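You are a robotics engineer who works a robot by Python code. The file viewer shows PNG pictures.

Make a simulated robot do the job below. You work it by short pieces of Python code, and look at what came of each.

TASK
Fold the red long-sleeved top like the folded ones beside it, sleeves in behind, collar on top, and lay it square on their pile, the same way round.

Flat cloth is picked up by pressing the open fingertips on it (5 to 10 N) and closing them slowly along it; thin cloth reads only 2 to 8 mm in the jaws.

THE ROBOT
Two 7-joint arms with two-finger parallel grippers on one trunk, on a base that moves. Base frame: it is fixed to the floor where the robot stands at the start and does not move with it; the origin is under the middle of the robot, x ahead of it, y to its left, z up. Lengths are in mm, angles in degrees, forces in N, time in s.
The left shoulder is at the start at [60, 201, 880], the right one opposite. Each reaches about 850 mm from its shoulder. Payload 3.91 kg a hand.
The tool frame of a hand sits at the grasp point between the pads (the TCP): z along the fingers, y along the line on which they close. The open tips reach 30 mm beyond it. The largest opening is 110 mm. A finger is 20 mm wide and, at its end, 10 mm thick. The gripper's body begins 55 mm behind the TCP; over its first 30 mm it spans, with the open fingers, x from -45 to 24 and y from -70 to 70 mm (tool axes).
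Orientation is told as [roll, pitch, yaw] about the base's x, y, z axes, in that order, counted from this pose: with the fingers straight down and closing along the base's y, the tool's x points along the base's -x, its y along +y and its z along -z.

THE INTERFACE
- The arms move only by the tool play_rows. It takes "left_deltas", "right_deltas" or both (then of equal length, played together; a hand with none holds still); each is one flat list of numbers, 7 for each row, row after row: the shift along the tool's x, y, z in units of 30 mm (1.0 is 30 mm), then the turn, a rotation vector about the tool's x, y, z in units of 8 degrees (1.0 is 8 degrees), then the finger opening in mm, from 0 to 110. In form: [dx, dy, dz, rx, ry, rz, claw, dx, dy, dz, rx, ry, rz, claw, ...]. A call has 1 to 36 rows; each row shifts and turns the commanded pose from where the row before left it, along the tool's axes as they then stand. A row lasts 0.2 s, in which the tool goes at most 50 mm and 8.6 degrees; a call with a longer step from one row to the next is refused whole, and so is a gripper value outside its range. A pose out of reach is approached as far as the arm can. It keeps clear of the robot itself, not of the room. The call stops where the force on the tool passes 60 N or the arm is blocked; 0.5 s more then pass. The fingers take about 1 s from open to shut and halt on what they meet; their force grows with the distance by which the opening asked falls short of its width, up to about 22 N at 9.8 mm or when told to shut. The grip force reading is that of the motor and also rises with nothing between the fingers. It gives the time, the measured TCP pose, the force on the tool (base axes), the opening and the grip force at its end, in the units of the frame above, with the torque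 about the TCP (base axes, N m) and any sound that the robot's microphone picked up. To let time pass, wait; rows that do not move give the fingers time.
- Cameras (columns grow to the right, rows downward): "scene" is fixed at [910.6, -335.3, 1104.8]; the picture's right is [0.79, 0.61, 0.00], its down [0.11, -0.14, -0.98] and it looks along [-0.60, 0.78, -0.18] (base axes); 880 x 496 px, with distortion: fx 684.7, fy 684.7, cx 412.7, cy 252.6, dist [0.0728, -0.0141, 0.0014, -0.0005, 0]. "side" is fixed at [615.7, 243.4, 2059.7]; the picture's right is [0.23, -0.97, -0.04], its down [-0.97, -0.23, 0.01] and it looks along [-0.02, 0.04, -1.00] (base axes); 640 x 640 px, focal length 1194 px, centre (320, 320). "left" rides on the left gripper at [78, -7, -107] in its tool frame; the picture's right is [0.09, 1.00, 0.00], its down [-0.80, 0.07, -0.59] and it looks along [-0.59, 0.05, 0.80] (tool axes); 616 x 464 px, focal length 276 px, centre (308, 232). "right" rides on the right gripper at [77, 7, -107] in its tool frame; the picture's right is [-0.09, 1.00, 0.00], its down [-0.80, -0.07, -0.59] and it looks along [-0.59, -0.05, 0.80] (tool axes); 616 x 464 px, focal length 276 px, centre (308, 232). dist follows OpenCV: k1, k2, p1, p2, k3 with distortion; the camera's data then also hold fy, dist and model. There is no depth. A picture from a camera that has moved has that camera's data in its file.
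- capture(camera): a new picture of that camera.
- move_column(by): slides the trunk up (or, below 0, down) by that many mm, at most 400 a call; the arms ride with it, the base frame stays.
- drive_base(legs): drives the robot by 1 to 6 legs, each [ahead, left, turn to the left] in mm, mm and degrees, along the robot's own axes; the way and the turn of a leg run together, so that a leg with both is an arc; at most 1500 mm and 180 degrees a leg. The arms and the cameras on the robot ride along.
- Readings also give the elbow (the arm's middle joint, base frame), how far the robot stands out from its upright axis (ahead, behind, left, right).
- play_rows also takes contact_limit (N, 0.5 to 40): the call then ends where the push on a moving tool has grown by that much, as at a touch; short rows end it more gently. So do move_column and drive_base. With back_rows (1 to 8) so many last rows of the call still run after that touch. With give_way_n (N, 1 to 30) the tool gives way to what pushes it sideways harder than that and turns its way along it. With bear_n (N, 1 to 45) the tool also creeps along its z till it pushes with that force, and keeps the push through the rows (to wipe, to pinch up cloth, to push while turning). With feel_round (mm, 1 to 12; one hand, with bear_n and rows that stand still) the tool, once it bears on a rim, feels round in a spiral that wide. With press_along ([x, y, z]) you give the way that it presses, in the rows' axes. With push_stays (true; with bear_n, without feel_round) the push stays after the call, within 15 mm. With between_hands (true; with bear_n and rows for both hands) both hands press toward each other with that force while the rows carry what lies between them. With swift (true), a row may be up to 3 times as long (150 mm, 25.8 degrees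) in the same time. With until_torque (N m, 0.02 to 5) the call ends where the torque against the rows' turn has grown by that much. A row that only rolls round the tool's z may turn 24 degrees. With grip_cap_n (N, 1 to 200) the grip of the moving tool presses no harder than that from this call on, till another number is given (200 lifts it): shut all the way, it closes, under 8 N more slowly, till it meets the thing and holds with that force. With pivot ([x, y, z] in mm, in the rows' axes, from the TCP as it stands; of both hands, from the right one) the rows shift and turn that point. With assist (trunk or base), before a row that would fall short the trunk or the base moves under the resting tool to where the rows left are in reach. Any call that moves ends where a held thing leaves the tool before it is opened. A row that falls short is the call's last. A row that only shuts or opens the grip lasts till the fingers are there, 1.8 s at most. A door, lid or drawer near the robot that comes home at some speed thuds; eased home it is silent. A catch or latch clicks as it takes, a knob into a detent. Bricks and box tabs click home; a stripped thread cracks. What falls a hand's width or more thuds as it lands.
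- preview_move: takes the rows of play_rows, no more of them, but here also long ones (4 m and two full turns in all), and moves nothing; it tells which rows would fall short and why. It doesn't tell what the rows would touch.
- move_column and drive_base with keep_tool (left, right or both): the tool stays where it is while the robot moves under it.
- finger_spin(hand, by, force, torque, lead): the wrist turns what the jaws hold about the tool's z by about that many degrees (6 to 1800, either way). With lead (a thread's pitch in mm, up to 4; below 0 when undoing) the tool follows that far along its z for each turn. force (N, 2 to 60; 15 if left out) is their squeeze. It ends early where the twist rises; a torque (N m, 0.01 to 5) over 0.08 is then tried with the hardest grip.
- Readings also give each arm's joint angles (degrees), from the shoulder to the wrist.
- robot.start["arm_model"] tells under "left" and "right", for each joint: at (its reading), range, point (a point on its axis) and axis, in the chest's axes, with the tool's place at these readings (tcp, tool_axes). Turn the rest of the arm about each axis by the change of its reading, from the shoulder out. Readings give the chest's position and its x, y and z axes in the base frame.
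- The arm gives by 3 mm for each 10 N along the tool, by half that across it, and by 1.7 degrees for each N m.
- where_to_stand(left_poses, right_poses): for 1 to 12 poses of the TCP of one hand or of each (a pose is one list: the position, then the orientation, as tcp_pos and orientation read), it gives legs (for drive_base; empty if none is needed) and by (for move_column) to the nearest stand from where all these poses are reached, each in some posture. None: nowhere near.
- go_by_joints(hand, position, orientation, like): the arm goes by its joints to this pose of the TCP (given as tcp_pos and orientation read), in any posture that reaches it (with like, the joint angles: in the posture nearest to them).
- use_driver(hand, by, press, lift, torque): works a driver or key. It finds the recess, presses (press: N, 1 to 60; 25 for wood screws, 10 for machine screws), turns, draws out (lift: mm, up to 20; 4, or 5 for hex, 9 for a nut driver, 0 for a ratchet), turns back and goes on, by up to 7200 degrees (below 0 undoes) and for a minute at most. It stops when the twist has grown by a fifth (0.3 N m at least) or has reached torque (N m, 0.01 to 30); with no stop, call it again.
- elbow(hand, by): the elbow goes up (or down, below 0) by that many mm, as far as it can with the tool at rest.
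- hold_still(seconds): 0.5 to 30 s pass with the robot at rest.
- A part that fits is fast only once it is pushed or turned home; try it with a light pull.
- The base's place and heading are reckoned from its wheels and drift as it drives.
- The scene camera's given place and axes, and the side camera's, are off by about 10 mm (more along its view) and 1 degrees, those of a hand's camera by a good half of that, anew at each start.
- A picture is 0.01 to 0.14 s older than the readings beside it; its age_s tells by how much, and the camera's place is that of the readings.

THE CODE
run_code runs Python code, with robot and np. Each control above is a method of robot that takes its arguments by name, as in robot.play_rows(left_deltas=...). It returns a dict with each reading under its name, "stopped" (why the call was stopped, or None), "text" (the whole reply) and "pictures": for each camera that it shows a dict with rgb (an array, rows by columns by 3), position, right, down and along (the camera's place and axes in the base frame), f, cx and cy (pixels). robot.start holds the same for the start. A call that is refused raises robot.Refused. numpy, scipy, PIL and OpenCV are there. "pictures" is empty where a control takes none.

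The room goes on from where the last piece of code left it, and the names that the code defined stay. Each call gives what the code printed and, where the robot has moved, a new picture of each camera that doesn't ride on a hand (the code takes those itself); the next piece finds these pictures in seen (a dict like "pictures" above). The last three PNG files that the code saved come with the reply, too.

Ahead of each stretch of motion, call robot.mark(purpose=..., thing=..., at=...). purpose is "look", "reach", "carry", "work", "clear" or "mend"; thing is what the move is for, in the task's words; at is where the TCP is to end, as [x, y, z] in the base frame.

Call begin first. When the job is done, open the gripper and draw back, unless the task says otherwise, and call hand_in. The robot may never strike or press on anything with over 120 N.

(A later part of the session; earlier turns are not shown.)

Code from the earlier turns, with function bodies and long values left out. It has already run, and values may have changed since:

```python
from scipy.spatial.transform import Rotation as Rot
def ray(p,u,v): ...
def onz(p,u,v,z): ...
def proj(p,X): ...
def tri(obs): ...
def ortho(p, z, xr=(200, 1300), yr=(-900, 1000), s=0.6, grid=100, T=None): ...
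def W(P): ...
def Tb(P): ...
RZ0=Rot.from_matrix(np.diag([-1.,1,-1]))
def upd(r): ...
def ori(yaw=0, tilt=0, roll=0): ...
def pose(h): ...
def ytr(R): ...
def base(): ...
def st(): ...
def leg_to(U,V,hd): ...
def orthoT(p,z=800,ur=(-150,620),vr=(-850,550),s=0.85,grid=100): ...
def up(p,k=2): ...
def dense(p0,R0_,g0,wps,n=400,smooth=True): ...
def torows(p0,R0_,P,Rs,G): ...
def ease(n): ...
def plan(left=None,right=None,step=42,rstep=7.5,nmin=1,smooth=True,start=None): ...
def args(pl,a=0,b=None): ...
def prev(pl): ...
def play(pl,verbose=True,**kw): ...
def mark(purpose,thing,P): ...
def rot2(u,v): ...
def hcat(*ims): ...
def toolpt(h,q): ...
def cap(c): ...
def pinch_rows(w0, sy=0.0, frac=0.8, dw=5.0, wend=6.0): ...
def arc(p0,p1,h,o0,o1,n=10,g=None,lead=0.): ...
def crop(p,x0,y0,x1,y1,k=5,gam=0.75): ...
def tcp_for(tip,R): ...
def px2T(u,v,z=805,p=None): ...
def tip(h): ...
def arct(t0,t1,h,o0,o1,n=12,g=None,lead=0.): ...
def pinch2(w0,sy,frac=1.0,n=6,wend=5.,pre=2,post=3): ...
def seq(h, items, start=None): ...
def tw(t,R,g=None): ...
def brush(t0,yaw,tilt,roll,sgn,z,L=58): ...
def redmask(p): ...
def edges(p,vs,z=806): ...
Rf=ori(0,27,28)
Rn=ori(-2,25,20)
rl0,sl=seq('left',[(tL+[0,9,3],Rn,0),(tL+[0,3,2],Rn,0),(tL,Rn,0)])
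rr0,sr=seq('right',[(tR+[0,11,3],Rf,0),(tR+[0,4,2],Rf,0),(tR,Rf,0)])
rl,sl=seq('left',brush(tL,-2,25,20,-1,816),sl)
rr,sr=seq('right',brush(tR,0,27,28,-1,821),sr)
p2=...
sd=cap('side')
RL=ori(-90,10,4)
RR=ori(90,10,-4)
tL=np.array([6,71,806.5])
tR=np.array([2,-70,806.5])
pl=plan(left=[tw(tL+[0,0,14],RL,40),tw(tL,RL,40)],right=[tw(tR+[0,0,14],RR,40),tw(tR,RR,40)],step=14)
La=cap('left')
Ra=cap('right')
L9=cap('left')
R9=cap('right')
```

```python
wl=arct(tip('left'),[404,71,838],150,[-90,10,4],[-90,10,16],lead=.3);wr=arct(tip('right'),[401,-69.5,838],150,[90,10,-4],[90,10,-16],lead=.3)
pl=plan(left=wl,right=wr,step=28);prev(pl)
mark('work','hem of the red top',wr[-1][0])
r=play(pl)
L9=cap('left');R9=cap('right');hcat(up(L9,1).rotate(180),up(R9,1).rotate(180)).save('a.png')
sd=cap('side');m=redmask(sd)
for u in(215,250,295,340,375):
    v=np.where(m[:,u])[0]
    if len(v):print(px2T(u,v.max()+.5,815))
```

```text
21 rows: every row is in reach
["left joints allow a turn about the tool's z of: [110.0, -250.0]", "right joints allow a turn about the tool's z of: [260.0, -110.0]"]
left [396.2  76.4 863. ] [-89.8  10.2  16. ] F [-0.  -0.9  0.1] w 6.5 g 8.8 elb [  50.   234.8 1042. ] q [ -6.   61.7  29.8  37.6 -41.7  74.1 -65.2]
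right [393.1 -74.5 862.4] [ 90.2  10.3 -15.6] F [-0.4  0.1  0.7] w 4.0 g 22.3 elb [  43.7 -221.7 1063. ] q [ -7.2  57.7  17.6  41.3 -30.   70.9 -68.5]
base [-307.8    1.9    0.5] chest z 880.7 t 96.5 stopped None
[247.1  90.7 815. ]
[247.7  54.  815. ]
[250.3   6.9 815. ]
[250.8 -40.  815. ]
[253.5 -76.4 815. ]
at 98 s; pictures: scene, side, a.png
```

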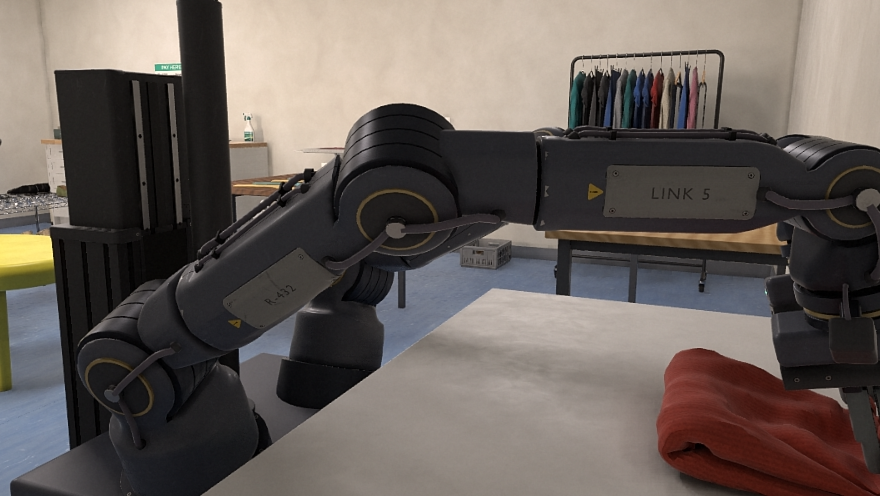

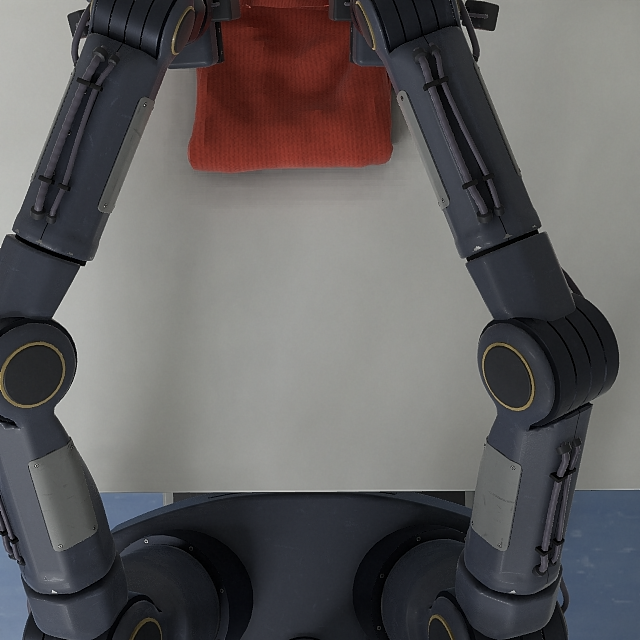

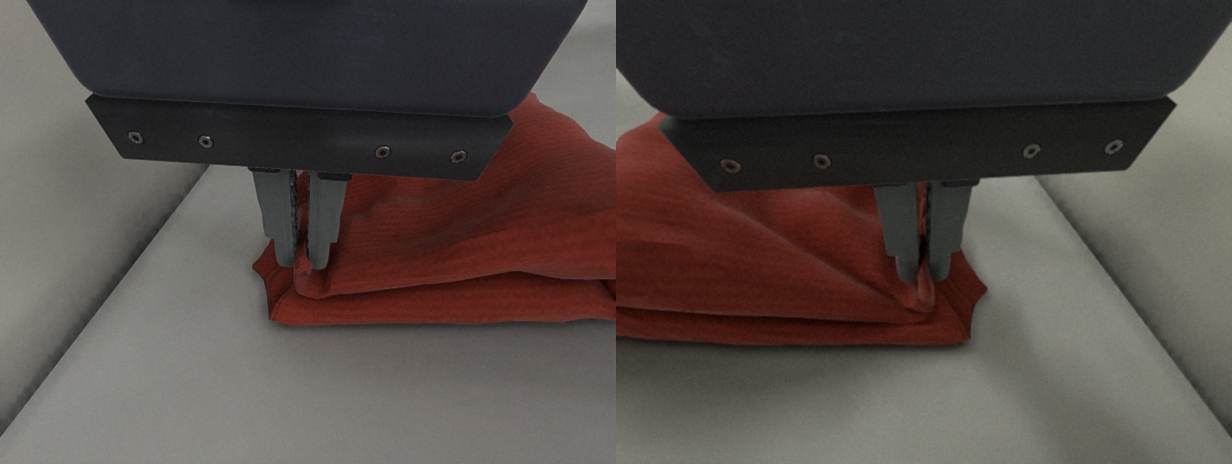

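```python
def rot1(u,v): return (615-u,463-v)
for nm,P,pts in(('L',L9,[(252,267,806),(270,320,803),(305,296,825)]),('R',R9,[(988-616,291,806),(971-616,338,803),(925-616,311,825)])):
    print(nm,[Tb(onz(P,*rot1(u,v),z)) for u,v,z in pts])
print(tip('left'),tip('right'))
sc=cap('scene');crop(sc,630,320,880,496,4).save('a.png')
hcat(orthoT(L9,z=808,ur=(260,500),vr=(0,160),s=3,grid=20),orthoT(R9,z=808,ur=(260,500),vr=(-160,0),s=3,grid=20)).save('b.png')
```

```text
L [array([455. ,  53.4, 806. ]), array([431.2,  94.1, 803. ]), array([403.1,  92.7, 825. ])]
R [array([458.3, -64.4, 806. ]), array([437.3, -97. , 803. ]), array([403.2, -92.8, 825. ])]
[404.5  71.4 834.6] [401.2 -69.3 834. ]
at 101 s; pictures: a.png, b.png
```

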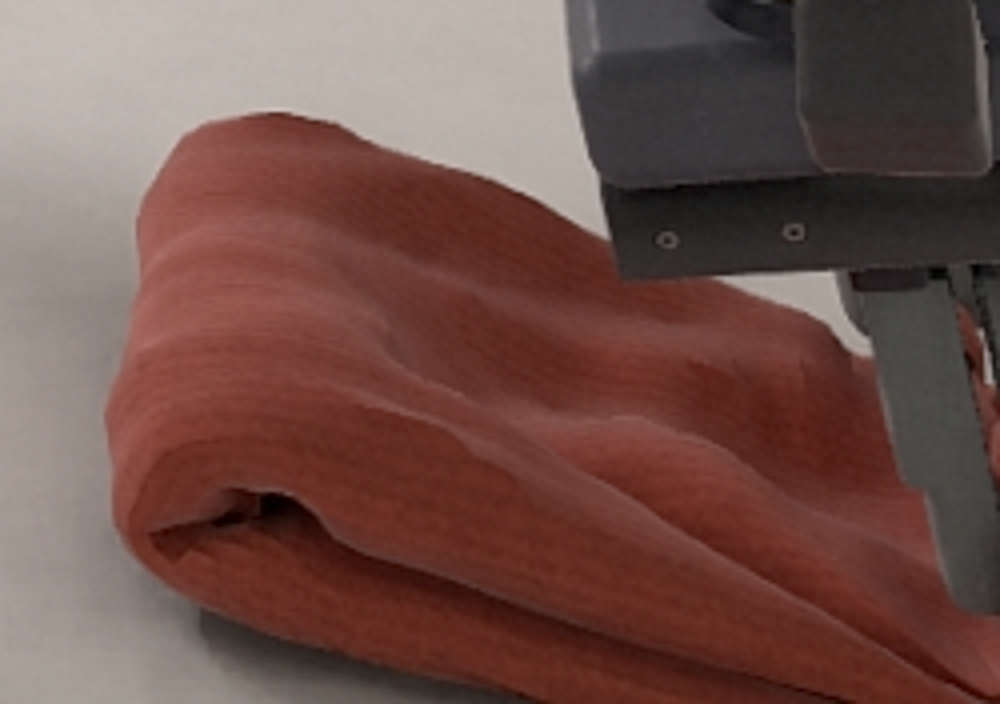

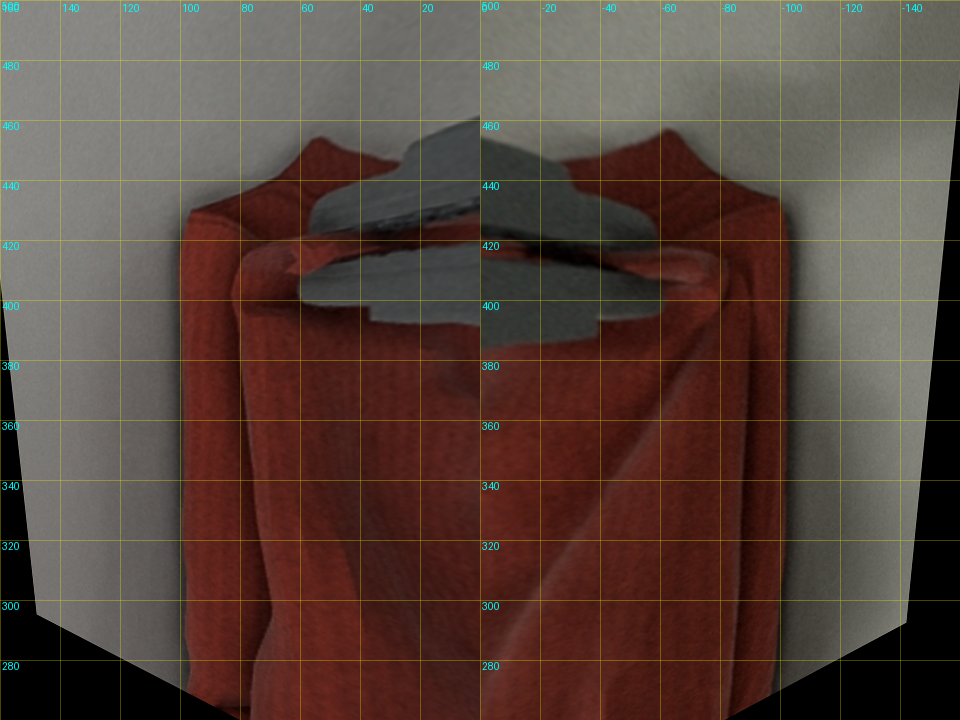

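```python
def ori2(yaw=0,tilt=0,roll=0):
    return Rot.from_euler('z',yaw,degrees=True)*Rot.from_euler('x',roll,degrees=True)*Rot.from_euler('y',-tilt,degrees=True)*RZ0
def brushU(t0,yaw,sg):
    return [([t0[0]+s,t0[1],z],ori(yaw,10,sg*ro),g) for s,z,ro,g in[(0,835,16,13),(2,835,16,20),(8,835,17,20),(18,834,20,20),(31,833,23,20),(44,832,26,20),(54,838,28,20)]]
rl,sl=seq('left',brushU(tip('left'),-90,1));rr,sr=seq('right',brushU(tip('right'),90,-1))
Rb=ori2(90,15,-4)
pR=plan(right=[tw([440,-80,885],ori(90,10,-26),26),tw([300,-230,915],ori(60,12,-10),40),tw([130,-330,920],ori(10,10,0),60)],start={'right':sr})['right']
pL=plan(left=[tw([440,75,885],ori(-85,10,26),26),tw([330,70,915],ori(-30,12,12),44),tw([255,10,915],ori(40,14,0),60),tw([250,-72,892],Rb,62)],start={'left':sl})['left']
def padto(a,n): return np.vstack([a]+[[[0,0,0,0,0,0,a[-1,6]]]]*(n-len(a)))
print(len(pR),len(pL));n=max(len(pR),len(pL))
pR=plan(right=[tw([440,-80,885],ori(90,10,-26),26),tw([300,-230,915],ori(60,12,-10),40),tw([130,-330,920],ori(10,10,0),60)],start={'right':sr},nmin=n-7)['right']
pl={'left':np.vstack([rl,padto(pL,n)]),'right':np.vstack([rr,padto(pR,n)])};prev(pl)
```

```text
17 26
33 rows: every row is in reach
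at 105 s; pictures: scene, side
```

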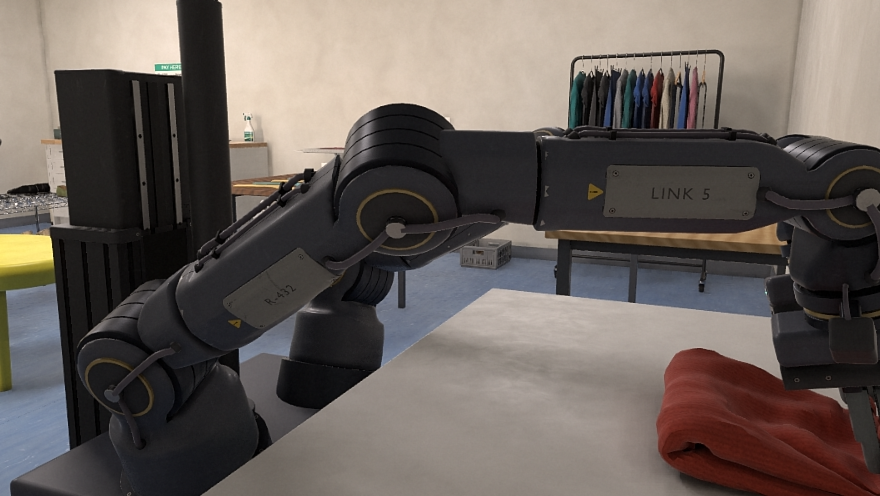

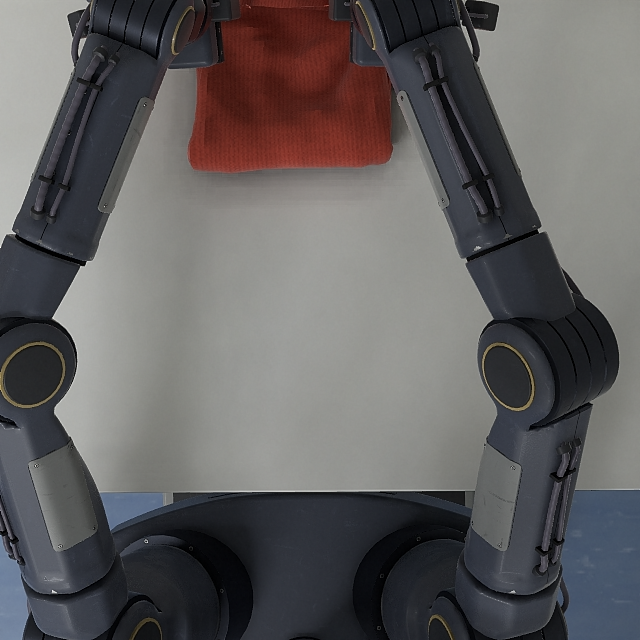

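```python
mark('clear','hem of the red top',tcp_for([130,-330,920],ori(10,10,0)))
k=21
r=play({h:pl[h][:k] for h in pl})
L9=cap('left');R9=cap('right');up(L9).rotate(180).save('a.png');hcat(orthoT(L9,z=820,ur=(200,500),vr=(-150,150),s=2.2,grid=20),up(R9,1).rotate(180)).save('b.png')
```

```text
["left joints allow a turn about the tool's z of: [220.0, -140.0]", "right joints allow a turn about the tool's z of: [210.0, -150.0]"]
left [273.1  44.4 944.9] [ 5.7 14.8  6.5] F [0.1 0.4 0.8] w 50.5 g 0.1 elb [ -33.2  197.5 1143. ] q [-25.4  43.9  10.3  58.2 -38.5  83.1  42.7]
right [ 199.7 -294.6  948.9] [33.3 12.2 -4.9] F [ 0.2 -0.3  0.4] w 49.0 g 0.1 elb [-158.2 -319.6 1184. ] q [  8.3  14.    8.4  82.9 -20.3  70.6 -30.2]
base [-307.8    1.9    0.5] chest z 879.6 t 110.7 stopped None
at 111 s; pictures: scene, side, a.png, b.png
```

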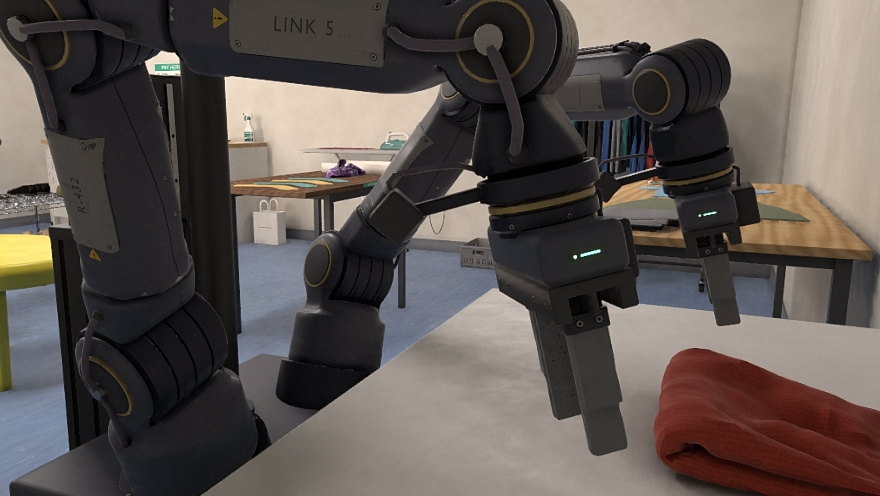

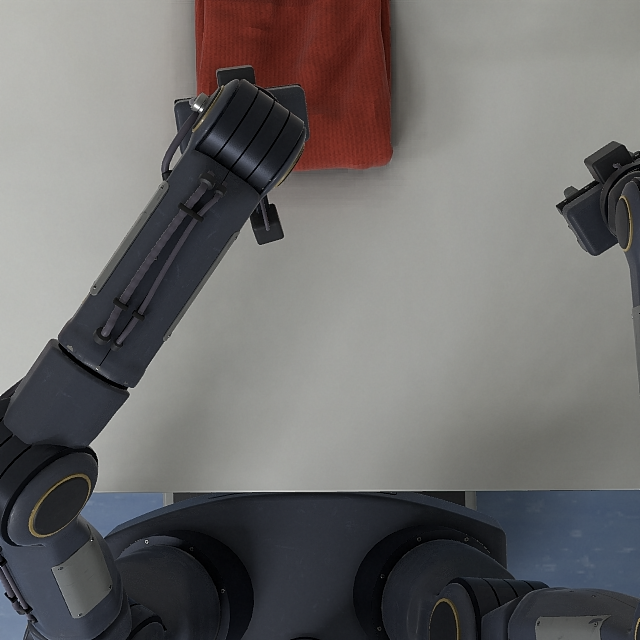

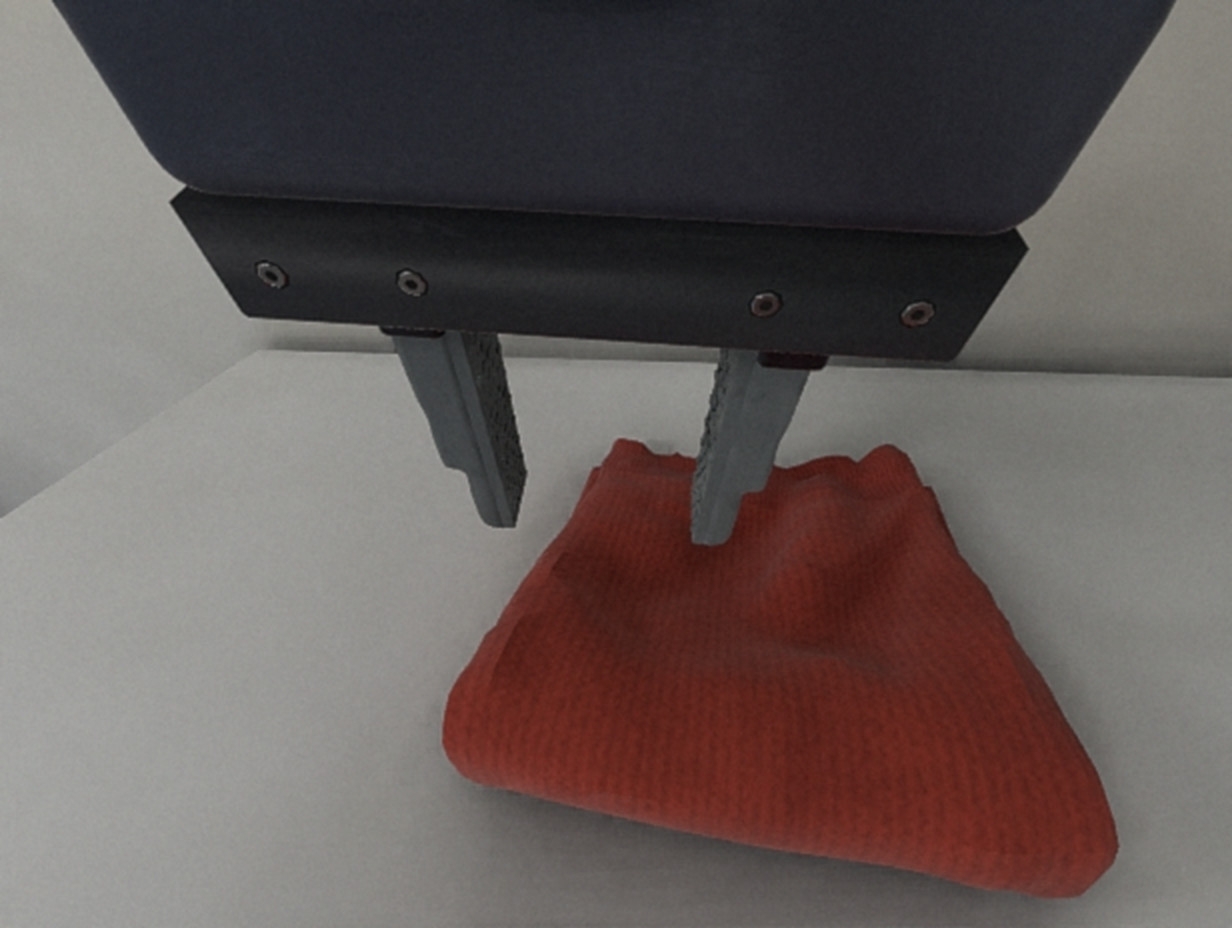

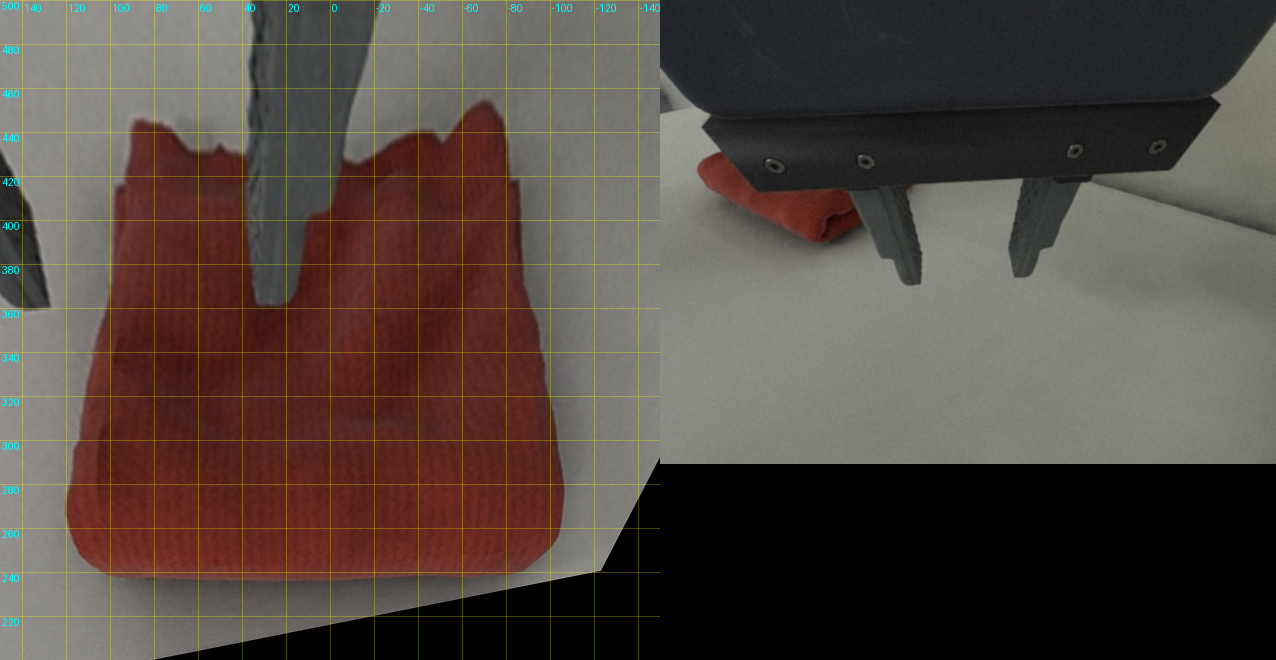

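```python
Rb=ori2(90,15,-5);tb=np.array([258,-72,812.])
pl=plan(left=[tw([256,-40,905],ori2(65,15,-2),62),tw(tb+[-2,0,62],Rb,64),tw(tb+[0,0,45],Rb,64)],right=[tw([130,-330,920],ori(10,10,0),64)]);prev(pl)
mark('reach','fold of the red top',tcp_for(tb,Rb))
r=play(pl)
L9=cap('left');hcat(orthoT(L9,z=825,ur=(180,400),vr=(-160,60),s=2.8,grid=20),up(L9,1).rotate(180)).save('a.png')
```

```text
14 rows: every row is in reach
["left joints allow a turn about the tool's z of: [310.0, -50.0]", "right joints allow a turn about the tool's z of: [180.0, -160.0]"]
left [255.6 -80.4 885.3] [91.1 14.9 -5.1] F [-0.1  0.6  0.6] w 64.5 g 0.1 elb [  -4.5   65.9 1073. ] q [-39.9  67.2  -1.5  33.6 -28.9  97.6 128.7]
right [ 125.1 -331.8  948.6] [10.  10.1  0.4] F [ 0.1 -0.2  0.4] w 62.0 g 0.2 elb [-220.1 -315.9 1197. ] q [ 11.2   3.2   3.9  92.9 -17.4  72.  -14.8]
base [-307.8    1.9    0.5] chest z 880.7 t 113.9 stopped None
at 114 s; pictures: scene, side, a.png
```

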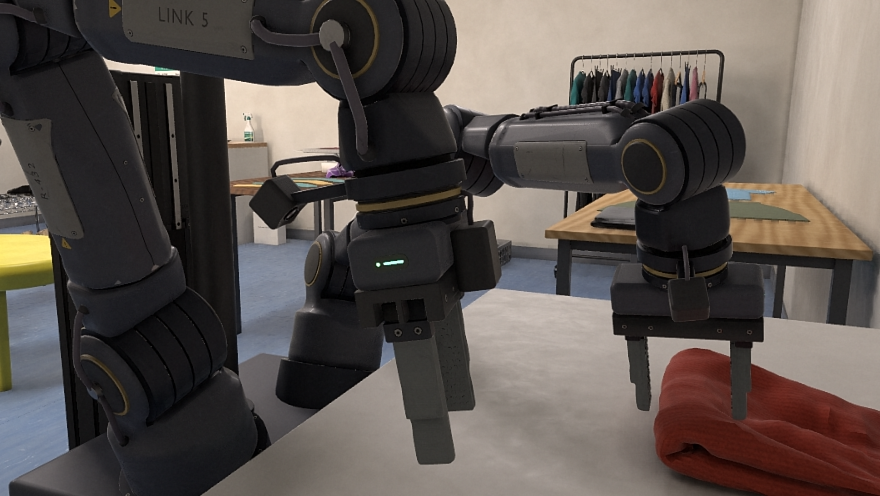

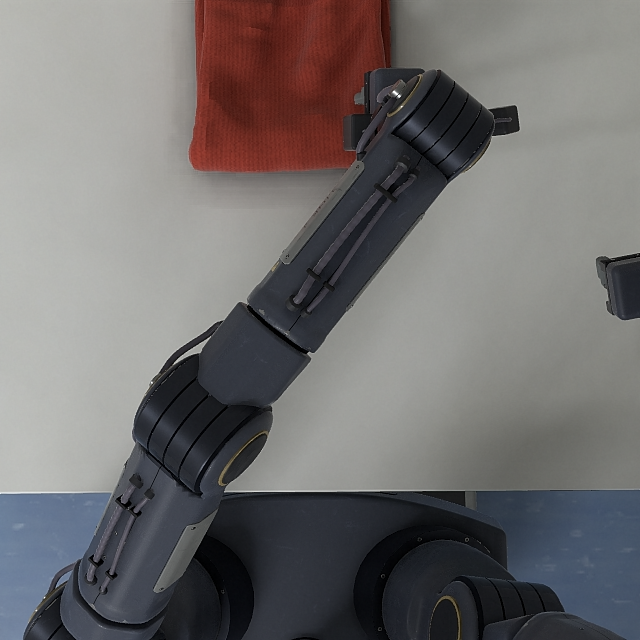

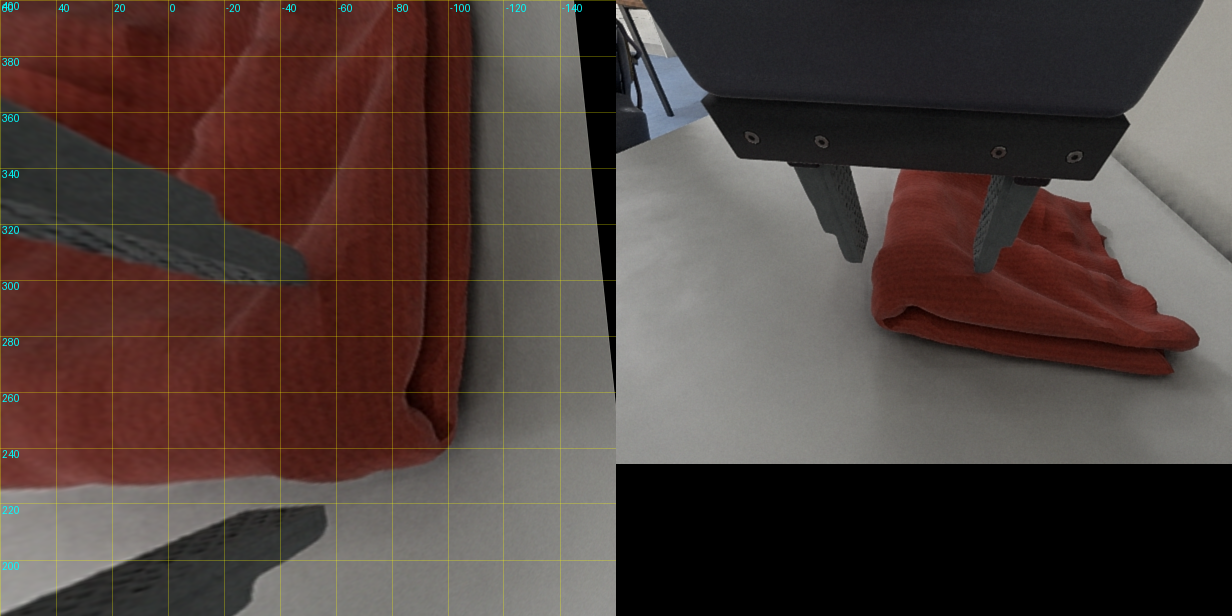

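```python
tb=np.array([254,-73,809.])
r=play(plan(left=[tw(tb+[0,0,32],Rb,64),tw(tb+[0,0,12],Rb,64)],step=14),verbose=False)
r=play(plan(left=[tw(tb+[0,0,-2],Rb,64)],step=5),contact_limit=4)
print(tip('left'))
La=cap('left');up(La).rotate(180).save('a.png')
```

```text
["left joints allow a turn about the tool's z of: [310.0, -40.0]"]
STOPPED stopped in row 3 (left hand): the force on the tool changed by as much as was asked; the commanded pose now lies on the row's line, as far along as the tool got
["left joints allow a turn about the tool's z of: [310.0, -40.0]", "stopped in row 3 (left hand): the force on the tool changed by as much as was asked; the commanded pose now lies on the row's line, as far along as the tool got"]
left [252.4 -81.1 843.8] [91.5 14.8 -5.6] F [-0.9  0.7  3.2] w 64.5 g 0.0 elb [  -3.6   69.8 1074. ] q [-39.4  66.7  -2.1  42.1 -28.5  89.8 132.2]
right [ 125.2 -331.9  948.4] [10.  10.1  0.4] F [ 0.1 -0.3  0.3] w 62.0 g 0.0 elb [-220.1 -315.9 1196. ] q [ 11.2   3.3   3.9  92.8 -17.4  72.  -14.8]
base [-307.8    1.9    0.5] chest z 880.6 t 116.2 stopped stopped in row 3 (left hand): the force on the tool changed by as much as was asked; the commanded pose now lies on the row's line, as far along as the tool got
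[255.1 -73.4 814.9]
at 117 s; pictures: scene, side, a.png
```

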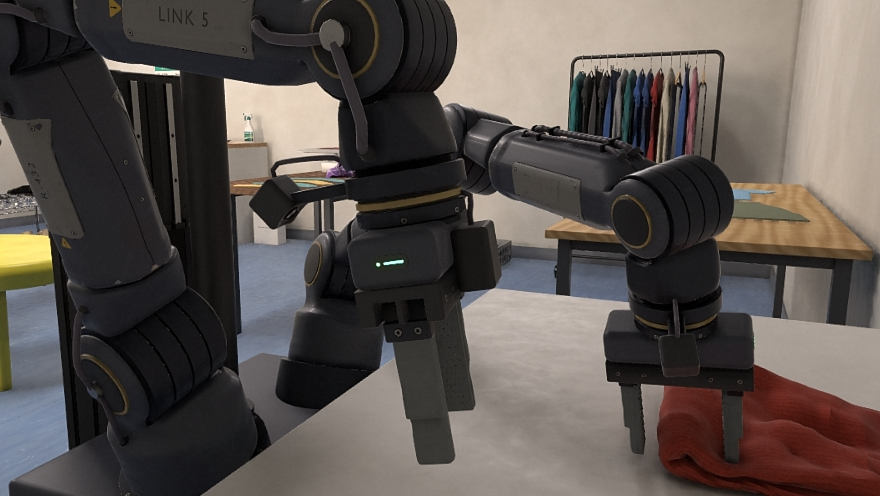

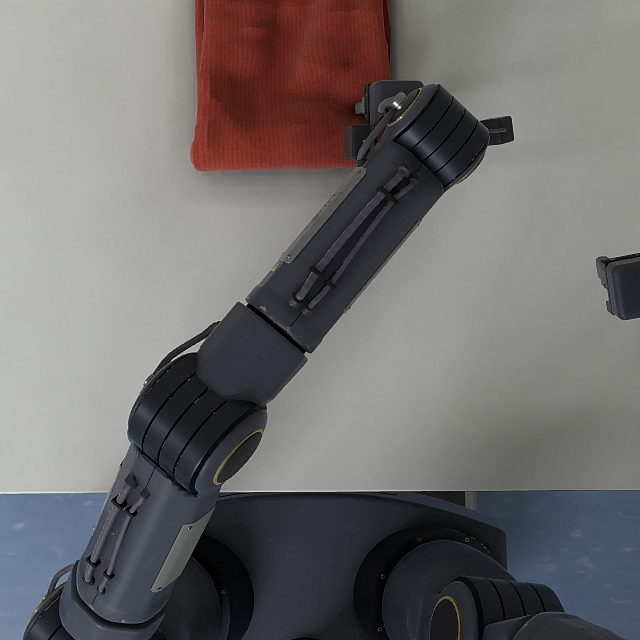

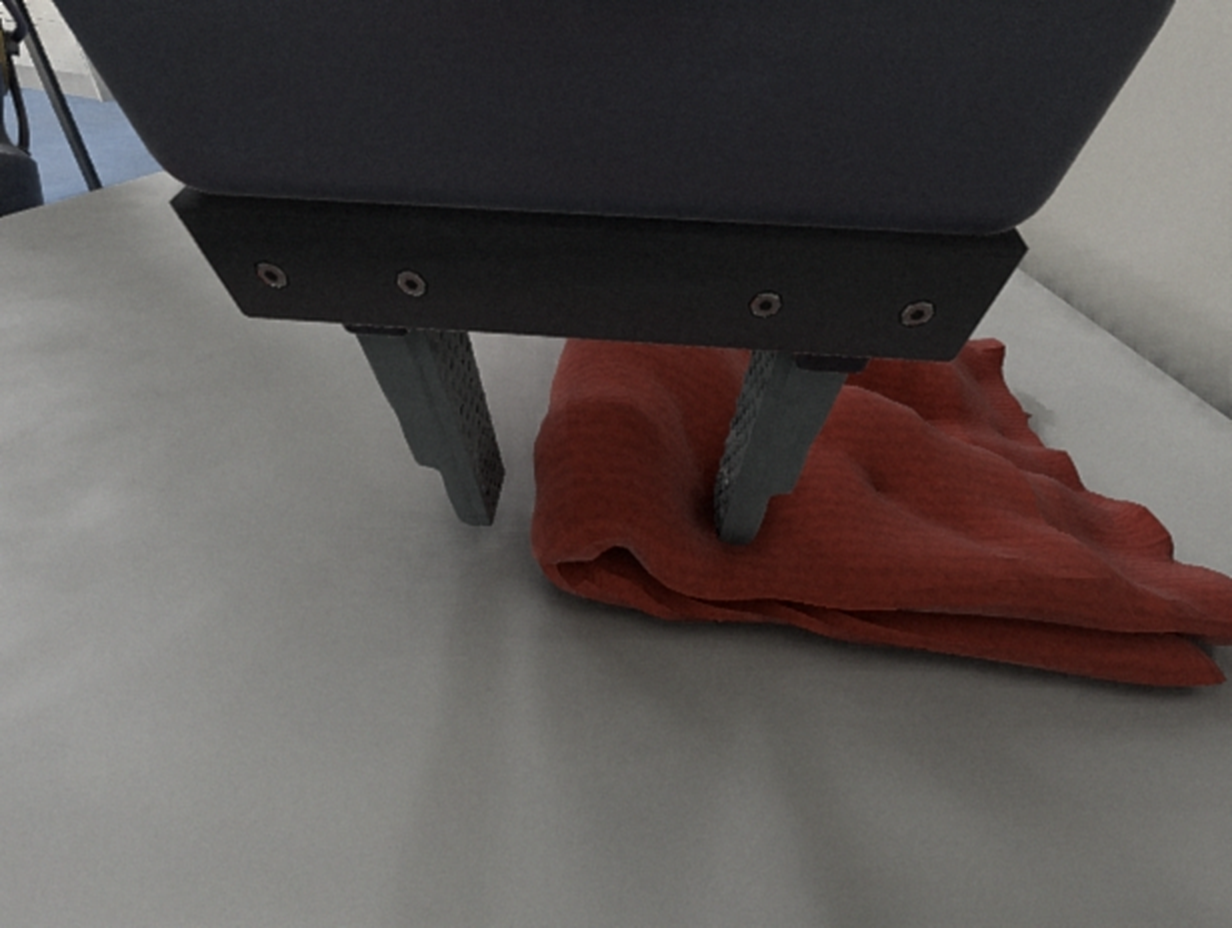

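```python
def scoop(h,yaw,tilt,sg,w0,thick=14.,ws=None,phimax=28):
    # inner fingertip (at tool y = sg*w/2 ; sg=-1 if inner finger is the -y one) stays put
    p,R=pose(h);I=p+R.apply([0,sg*w0/2,30]);I[2]-=0.8
    it=[]
    ws=ws or [w0,w0,w0-7,w0-14,w0-21,w0-28,w0-34,w0-40,w0-46,12,10,10,10]
    for i,w in enumerate(ws):
        phi=min(np.degrees(np.arcsin(min(1,thick/(w+10)))),phimax)
        if i==0: phi=phi*.8
        Rr=ori2(yaw,tilt,sg*phi);it.append((I-Rr.apply([0,sg*w/2,0]),Rr,w if w>12 else 0.))
    return seq(h,it)[0]
rows=scoop('left',91,15,-1,64);print(np.round(rows,2))
mark('reach','fold of the red top',tcp_for([283,-73,814],ori2(91,15,-28)))
r=play({'left':rows},bear_n=7);print(tip('left'))
La=cap('left');up(La).rotate(180).save('a.png');crop(cap('scene'),600,320,880,496,4).save('b.png')
```

```text
[[ 0.   0.1  0.1  0.4 -0.  -0.2 64. ]
 [ 0.   0.   0.   0.3 -0.  -0.1 64. ]
 [ 0.  -0.1  0.   0.1 -0.  -0.  57. ]
 [ 0.  -0.1  0.   0.2  0.  -0.1 50. ]
 [ 0.  -0.1  0.   0.2 -0.  -0.1 43. ]
 [ 0.  -0.1  0.   0.3  0.  -0.1 36. ]
 [ 0.  -0.1  0.   0.3  0.  -0.1 30. ]
 [ 0.  -0.   0.   0.5  0.  -0.1 24. ]
 [ 0.  -0.   0.   0.4 -0.  -0.1 18. ]
 [-0.  -0.1 -0.   0.   0.   0.   0. ]
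 [-0.  -0.  -0.   0.   0.   0.   0. ]
 [ 0.   0.   0.   0.   0.   0.   0. ]
 [ 0.   0.   0.   0.   0.   0.   0. ]]
["left joints allow a turn about the tool's z of: [330.0, -60.0]"]
left [269.3 -81.  838.9] [ 98.2  13.2 -28.7] F [-1.1  0.9  5.9] w 16.1 g 21.7 elb [ -42.8   65.  1112. ] q [-46.8  60.2 -10.6  61.7 -39.4  65.8 149.5]
right [ 125.  -332.   948.6] [10.  10.1  0.4] F [ 0.2 -0.   0.4] w 62.0 g 0.0 elb [-219.1 -316.1 1196. ] q [ 11.2   3.3   3.9  92.8 -17.4  72.  -14.8]
base [-307.8    1.9    0.5] chest z 880.6 t 119.9 stopped None
[282.7 -73.  813.3]
at 121 s; pictures: scene, side, a.png, b.png
```

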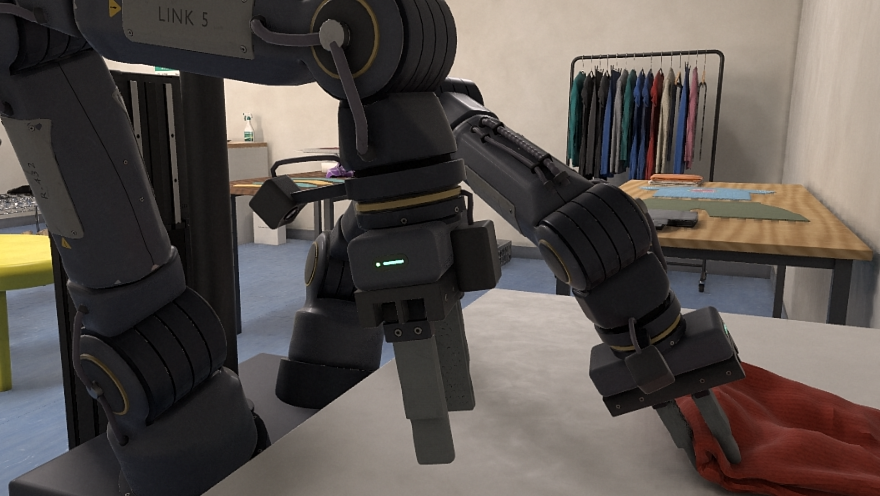

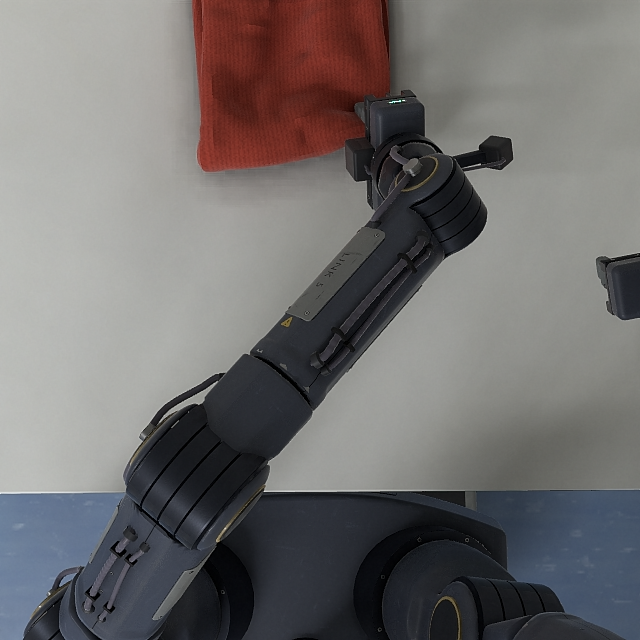

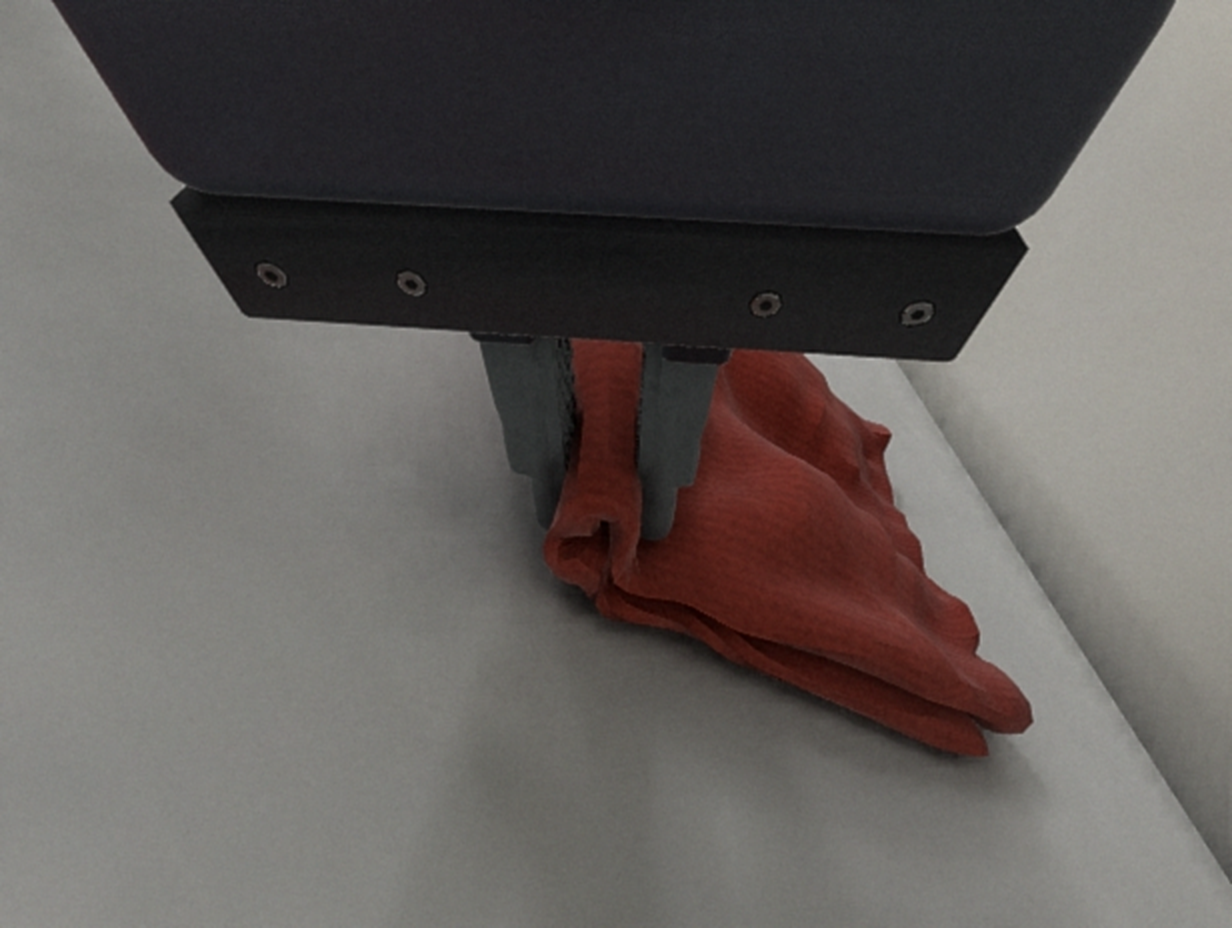

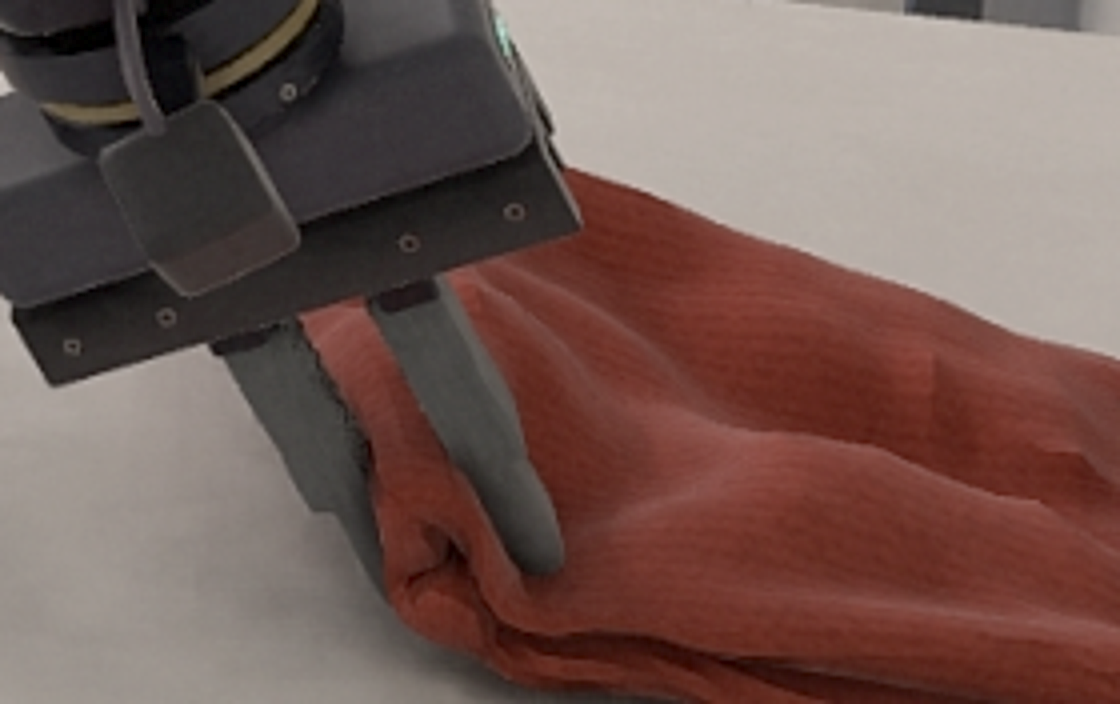

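```python
t0=tip('left');w=[]
def dirv(a): return np.array([np.cos(np.radians(a)),np.sin(np.radians(a)),0])
p=t0+dirv(-130)*12;p[2]=823;w.append(tw(p,ori2(91,15,-28)))
p=p+dirv(-130)*35;w.append(tw(p,ori2(89,15,-28)))
N=18;Lc=173;kk=0.72
for i in range(N):
    a=-130-90*(i+.5)/N;p=p+Lc*np.radians(90/N)*(dirv(a-90)+kk*dirv(a));f=(i+1)/N
    w.append(tw(p.copy(),ori2(89-89*f,15+6*f,-28+4*f)))
print(p)
pl=plan(left=w,step=22,rstep=6);prev(pl)
mark('work','folded red top',w[-1][0])
r=play(pl);print(tip('left'))
La=cap('left');up(La).rotate(180).save('a.png')
```

```text
[ 55.6 119.5 823. ]
23 rows: every row is in reach
["left joints allow a turn about the tool's z of: [180.0, -160.0]"]
left [ 45.8 132.3 847.4] [  9.1  18.7 -25.5] F [ 0.  -1.6  0.5] w 14.6 g 18.3 elb [-260.2  325.9 1196. ] q [-21.1  -2.4  -8.7 133.   -1.8  28.5  14.1]
right [ 125.2 -331.3  948.7] [10.  10.1  0.4] F [ 0.1 -0.1  0.4] w 62.0 g 0.1 elb [-219.1 -316.1 1196. ] q [ 11.3   3.4   3.8  92.7 -17.4  72.  -14.9]
base [-307.8    1.9    0.5] chest z 880.6 t 130.0 stopped None
[ 56.5 120.9 821.8]
at 130 s; pictures: scene, side, a.png
```

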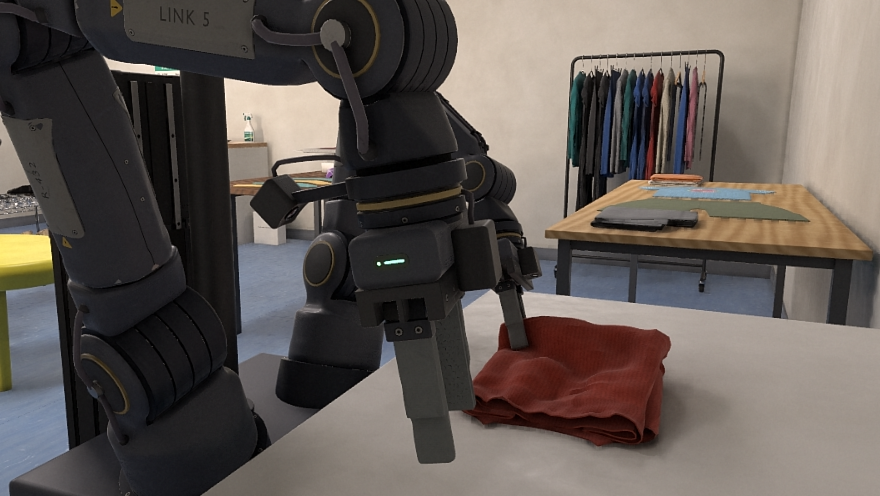

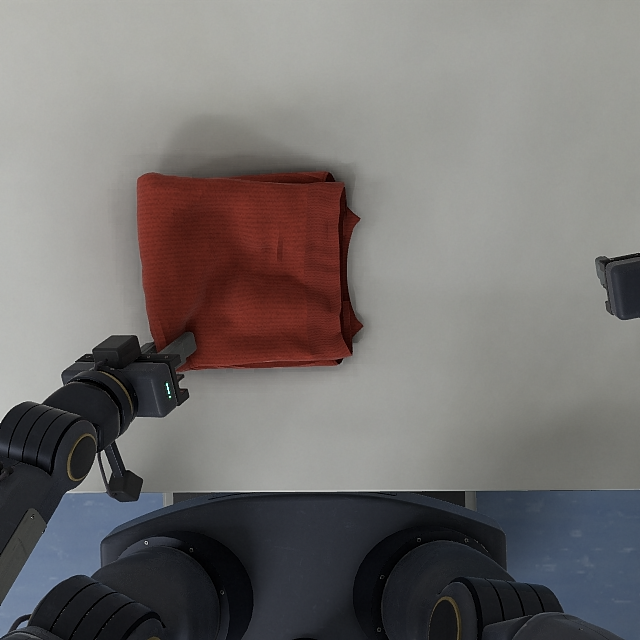

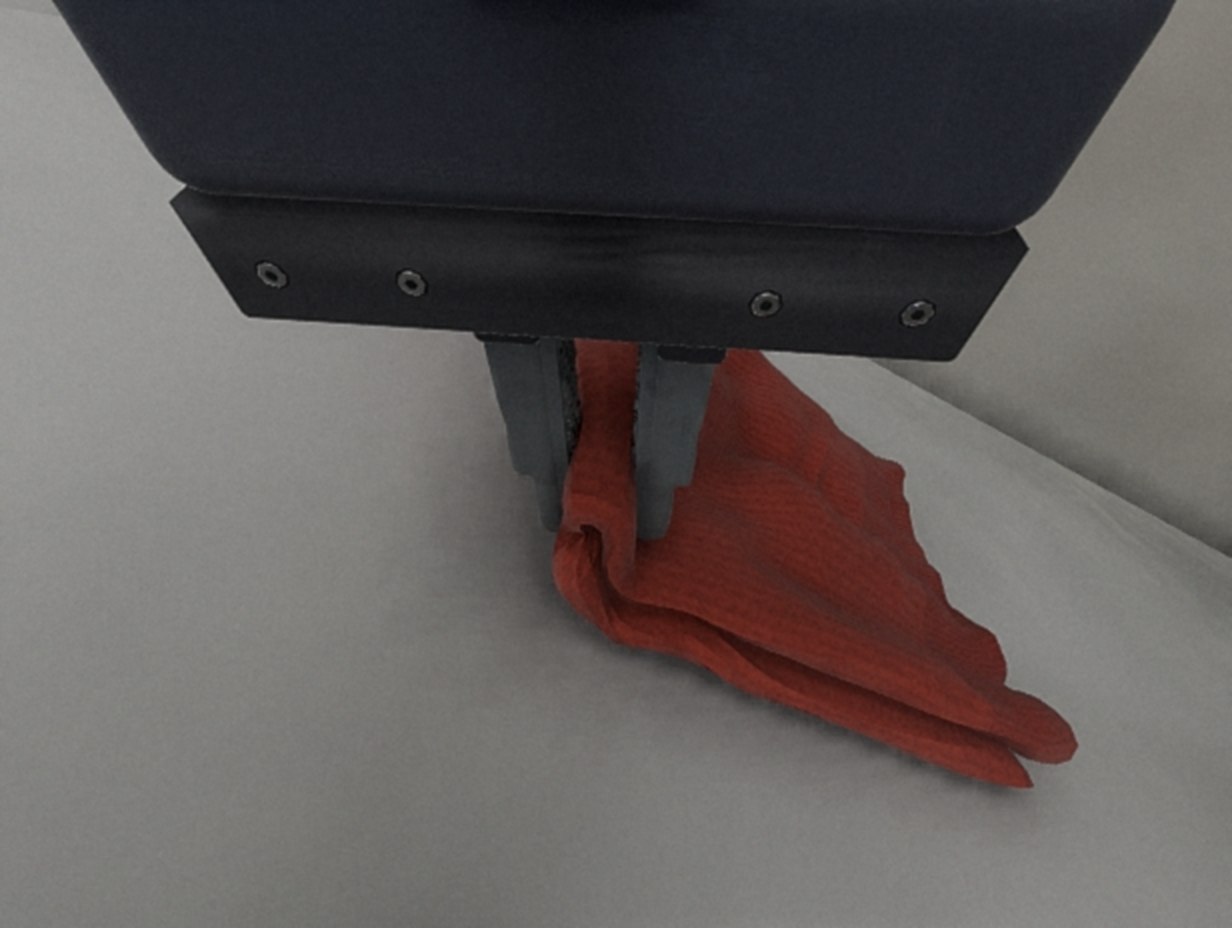

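```python
print([px2T(*q,z=z) for q,z in[((138,178),825),((141,250),825),((160,174),835),((330,172),808),((359,218),805),((363,326),805),((340,364),808)]])
Ra=ori2(0,6,-8);ta=np.array([203,142,816.])
pl=plan(right=[tw([215,-60,935],ori2(3,7,-3),64),tw(ta+[8,-8,75],Ra,64),tw(ta+[3,0,50],Ra,64)]);prev(pl)
mark('reach','fold of the red top',tcp_for(ta,Ra))
r=play(pl)
R9=cap('right');hcat(orthoT(R9,z=828,ur=(80,300),vr=(10,230),s=2.8,grid=20),up(R9,1).rotate(180)).save('a.png')
```

```text
[array([240.1, 169.9, 825. ]), array([165.3, 167.4, 825. ]), array([242.9, 145.1, 835. ]), array([246. , -29.3, 808. ]), array([197.8, -59.3, 805. ]), array([ 84.5, -62.9, 805. ]), array([ 44.8, -38.5, 808. ])]
16 rows: every row is in reach
["right joints allow a turn about the tool's z of: [130.0, -230.0]"]
left [ 45.3 133.3 847.3] [  9.1  18.7 -25.6] F [ 0.4 -1.6  0.6] w 14.6 g 19.5 elb [-261.2  326.1 1196. ] q [-21.2  -2.6  -8.6 133.2  -2.   28.4  14.4]
right [202.3 145.6 895.5] [ 1.1  6.1 -8.3] F [-0.  -0.1  0.3] w 62.0 g 0.1 elb [ -15.1  -70.4 1099. ] q [-40.1  61.2  12.2  45.2 -34.1  92.3  50.8]
base [-307.8    1.9    0.5] chest z 880.7 t 136.3 stopped None
at 136 s; pictures: scene, side, a.png
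```

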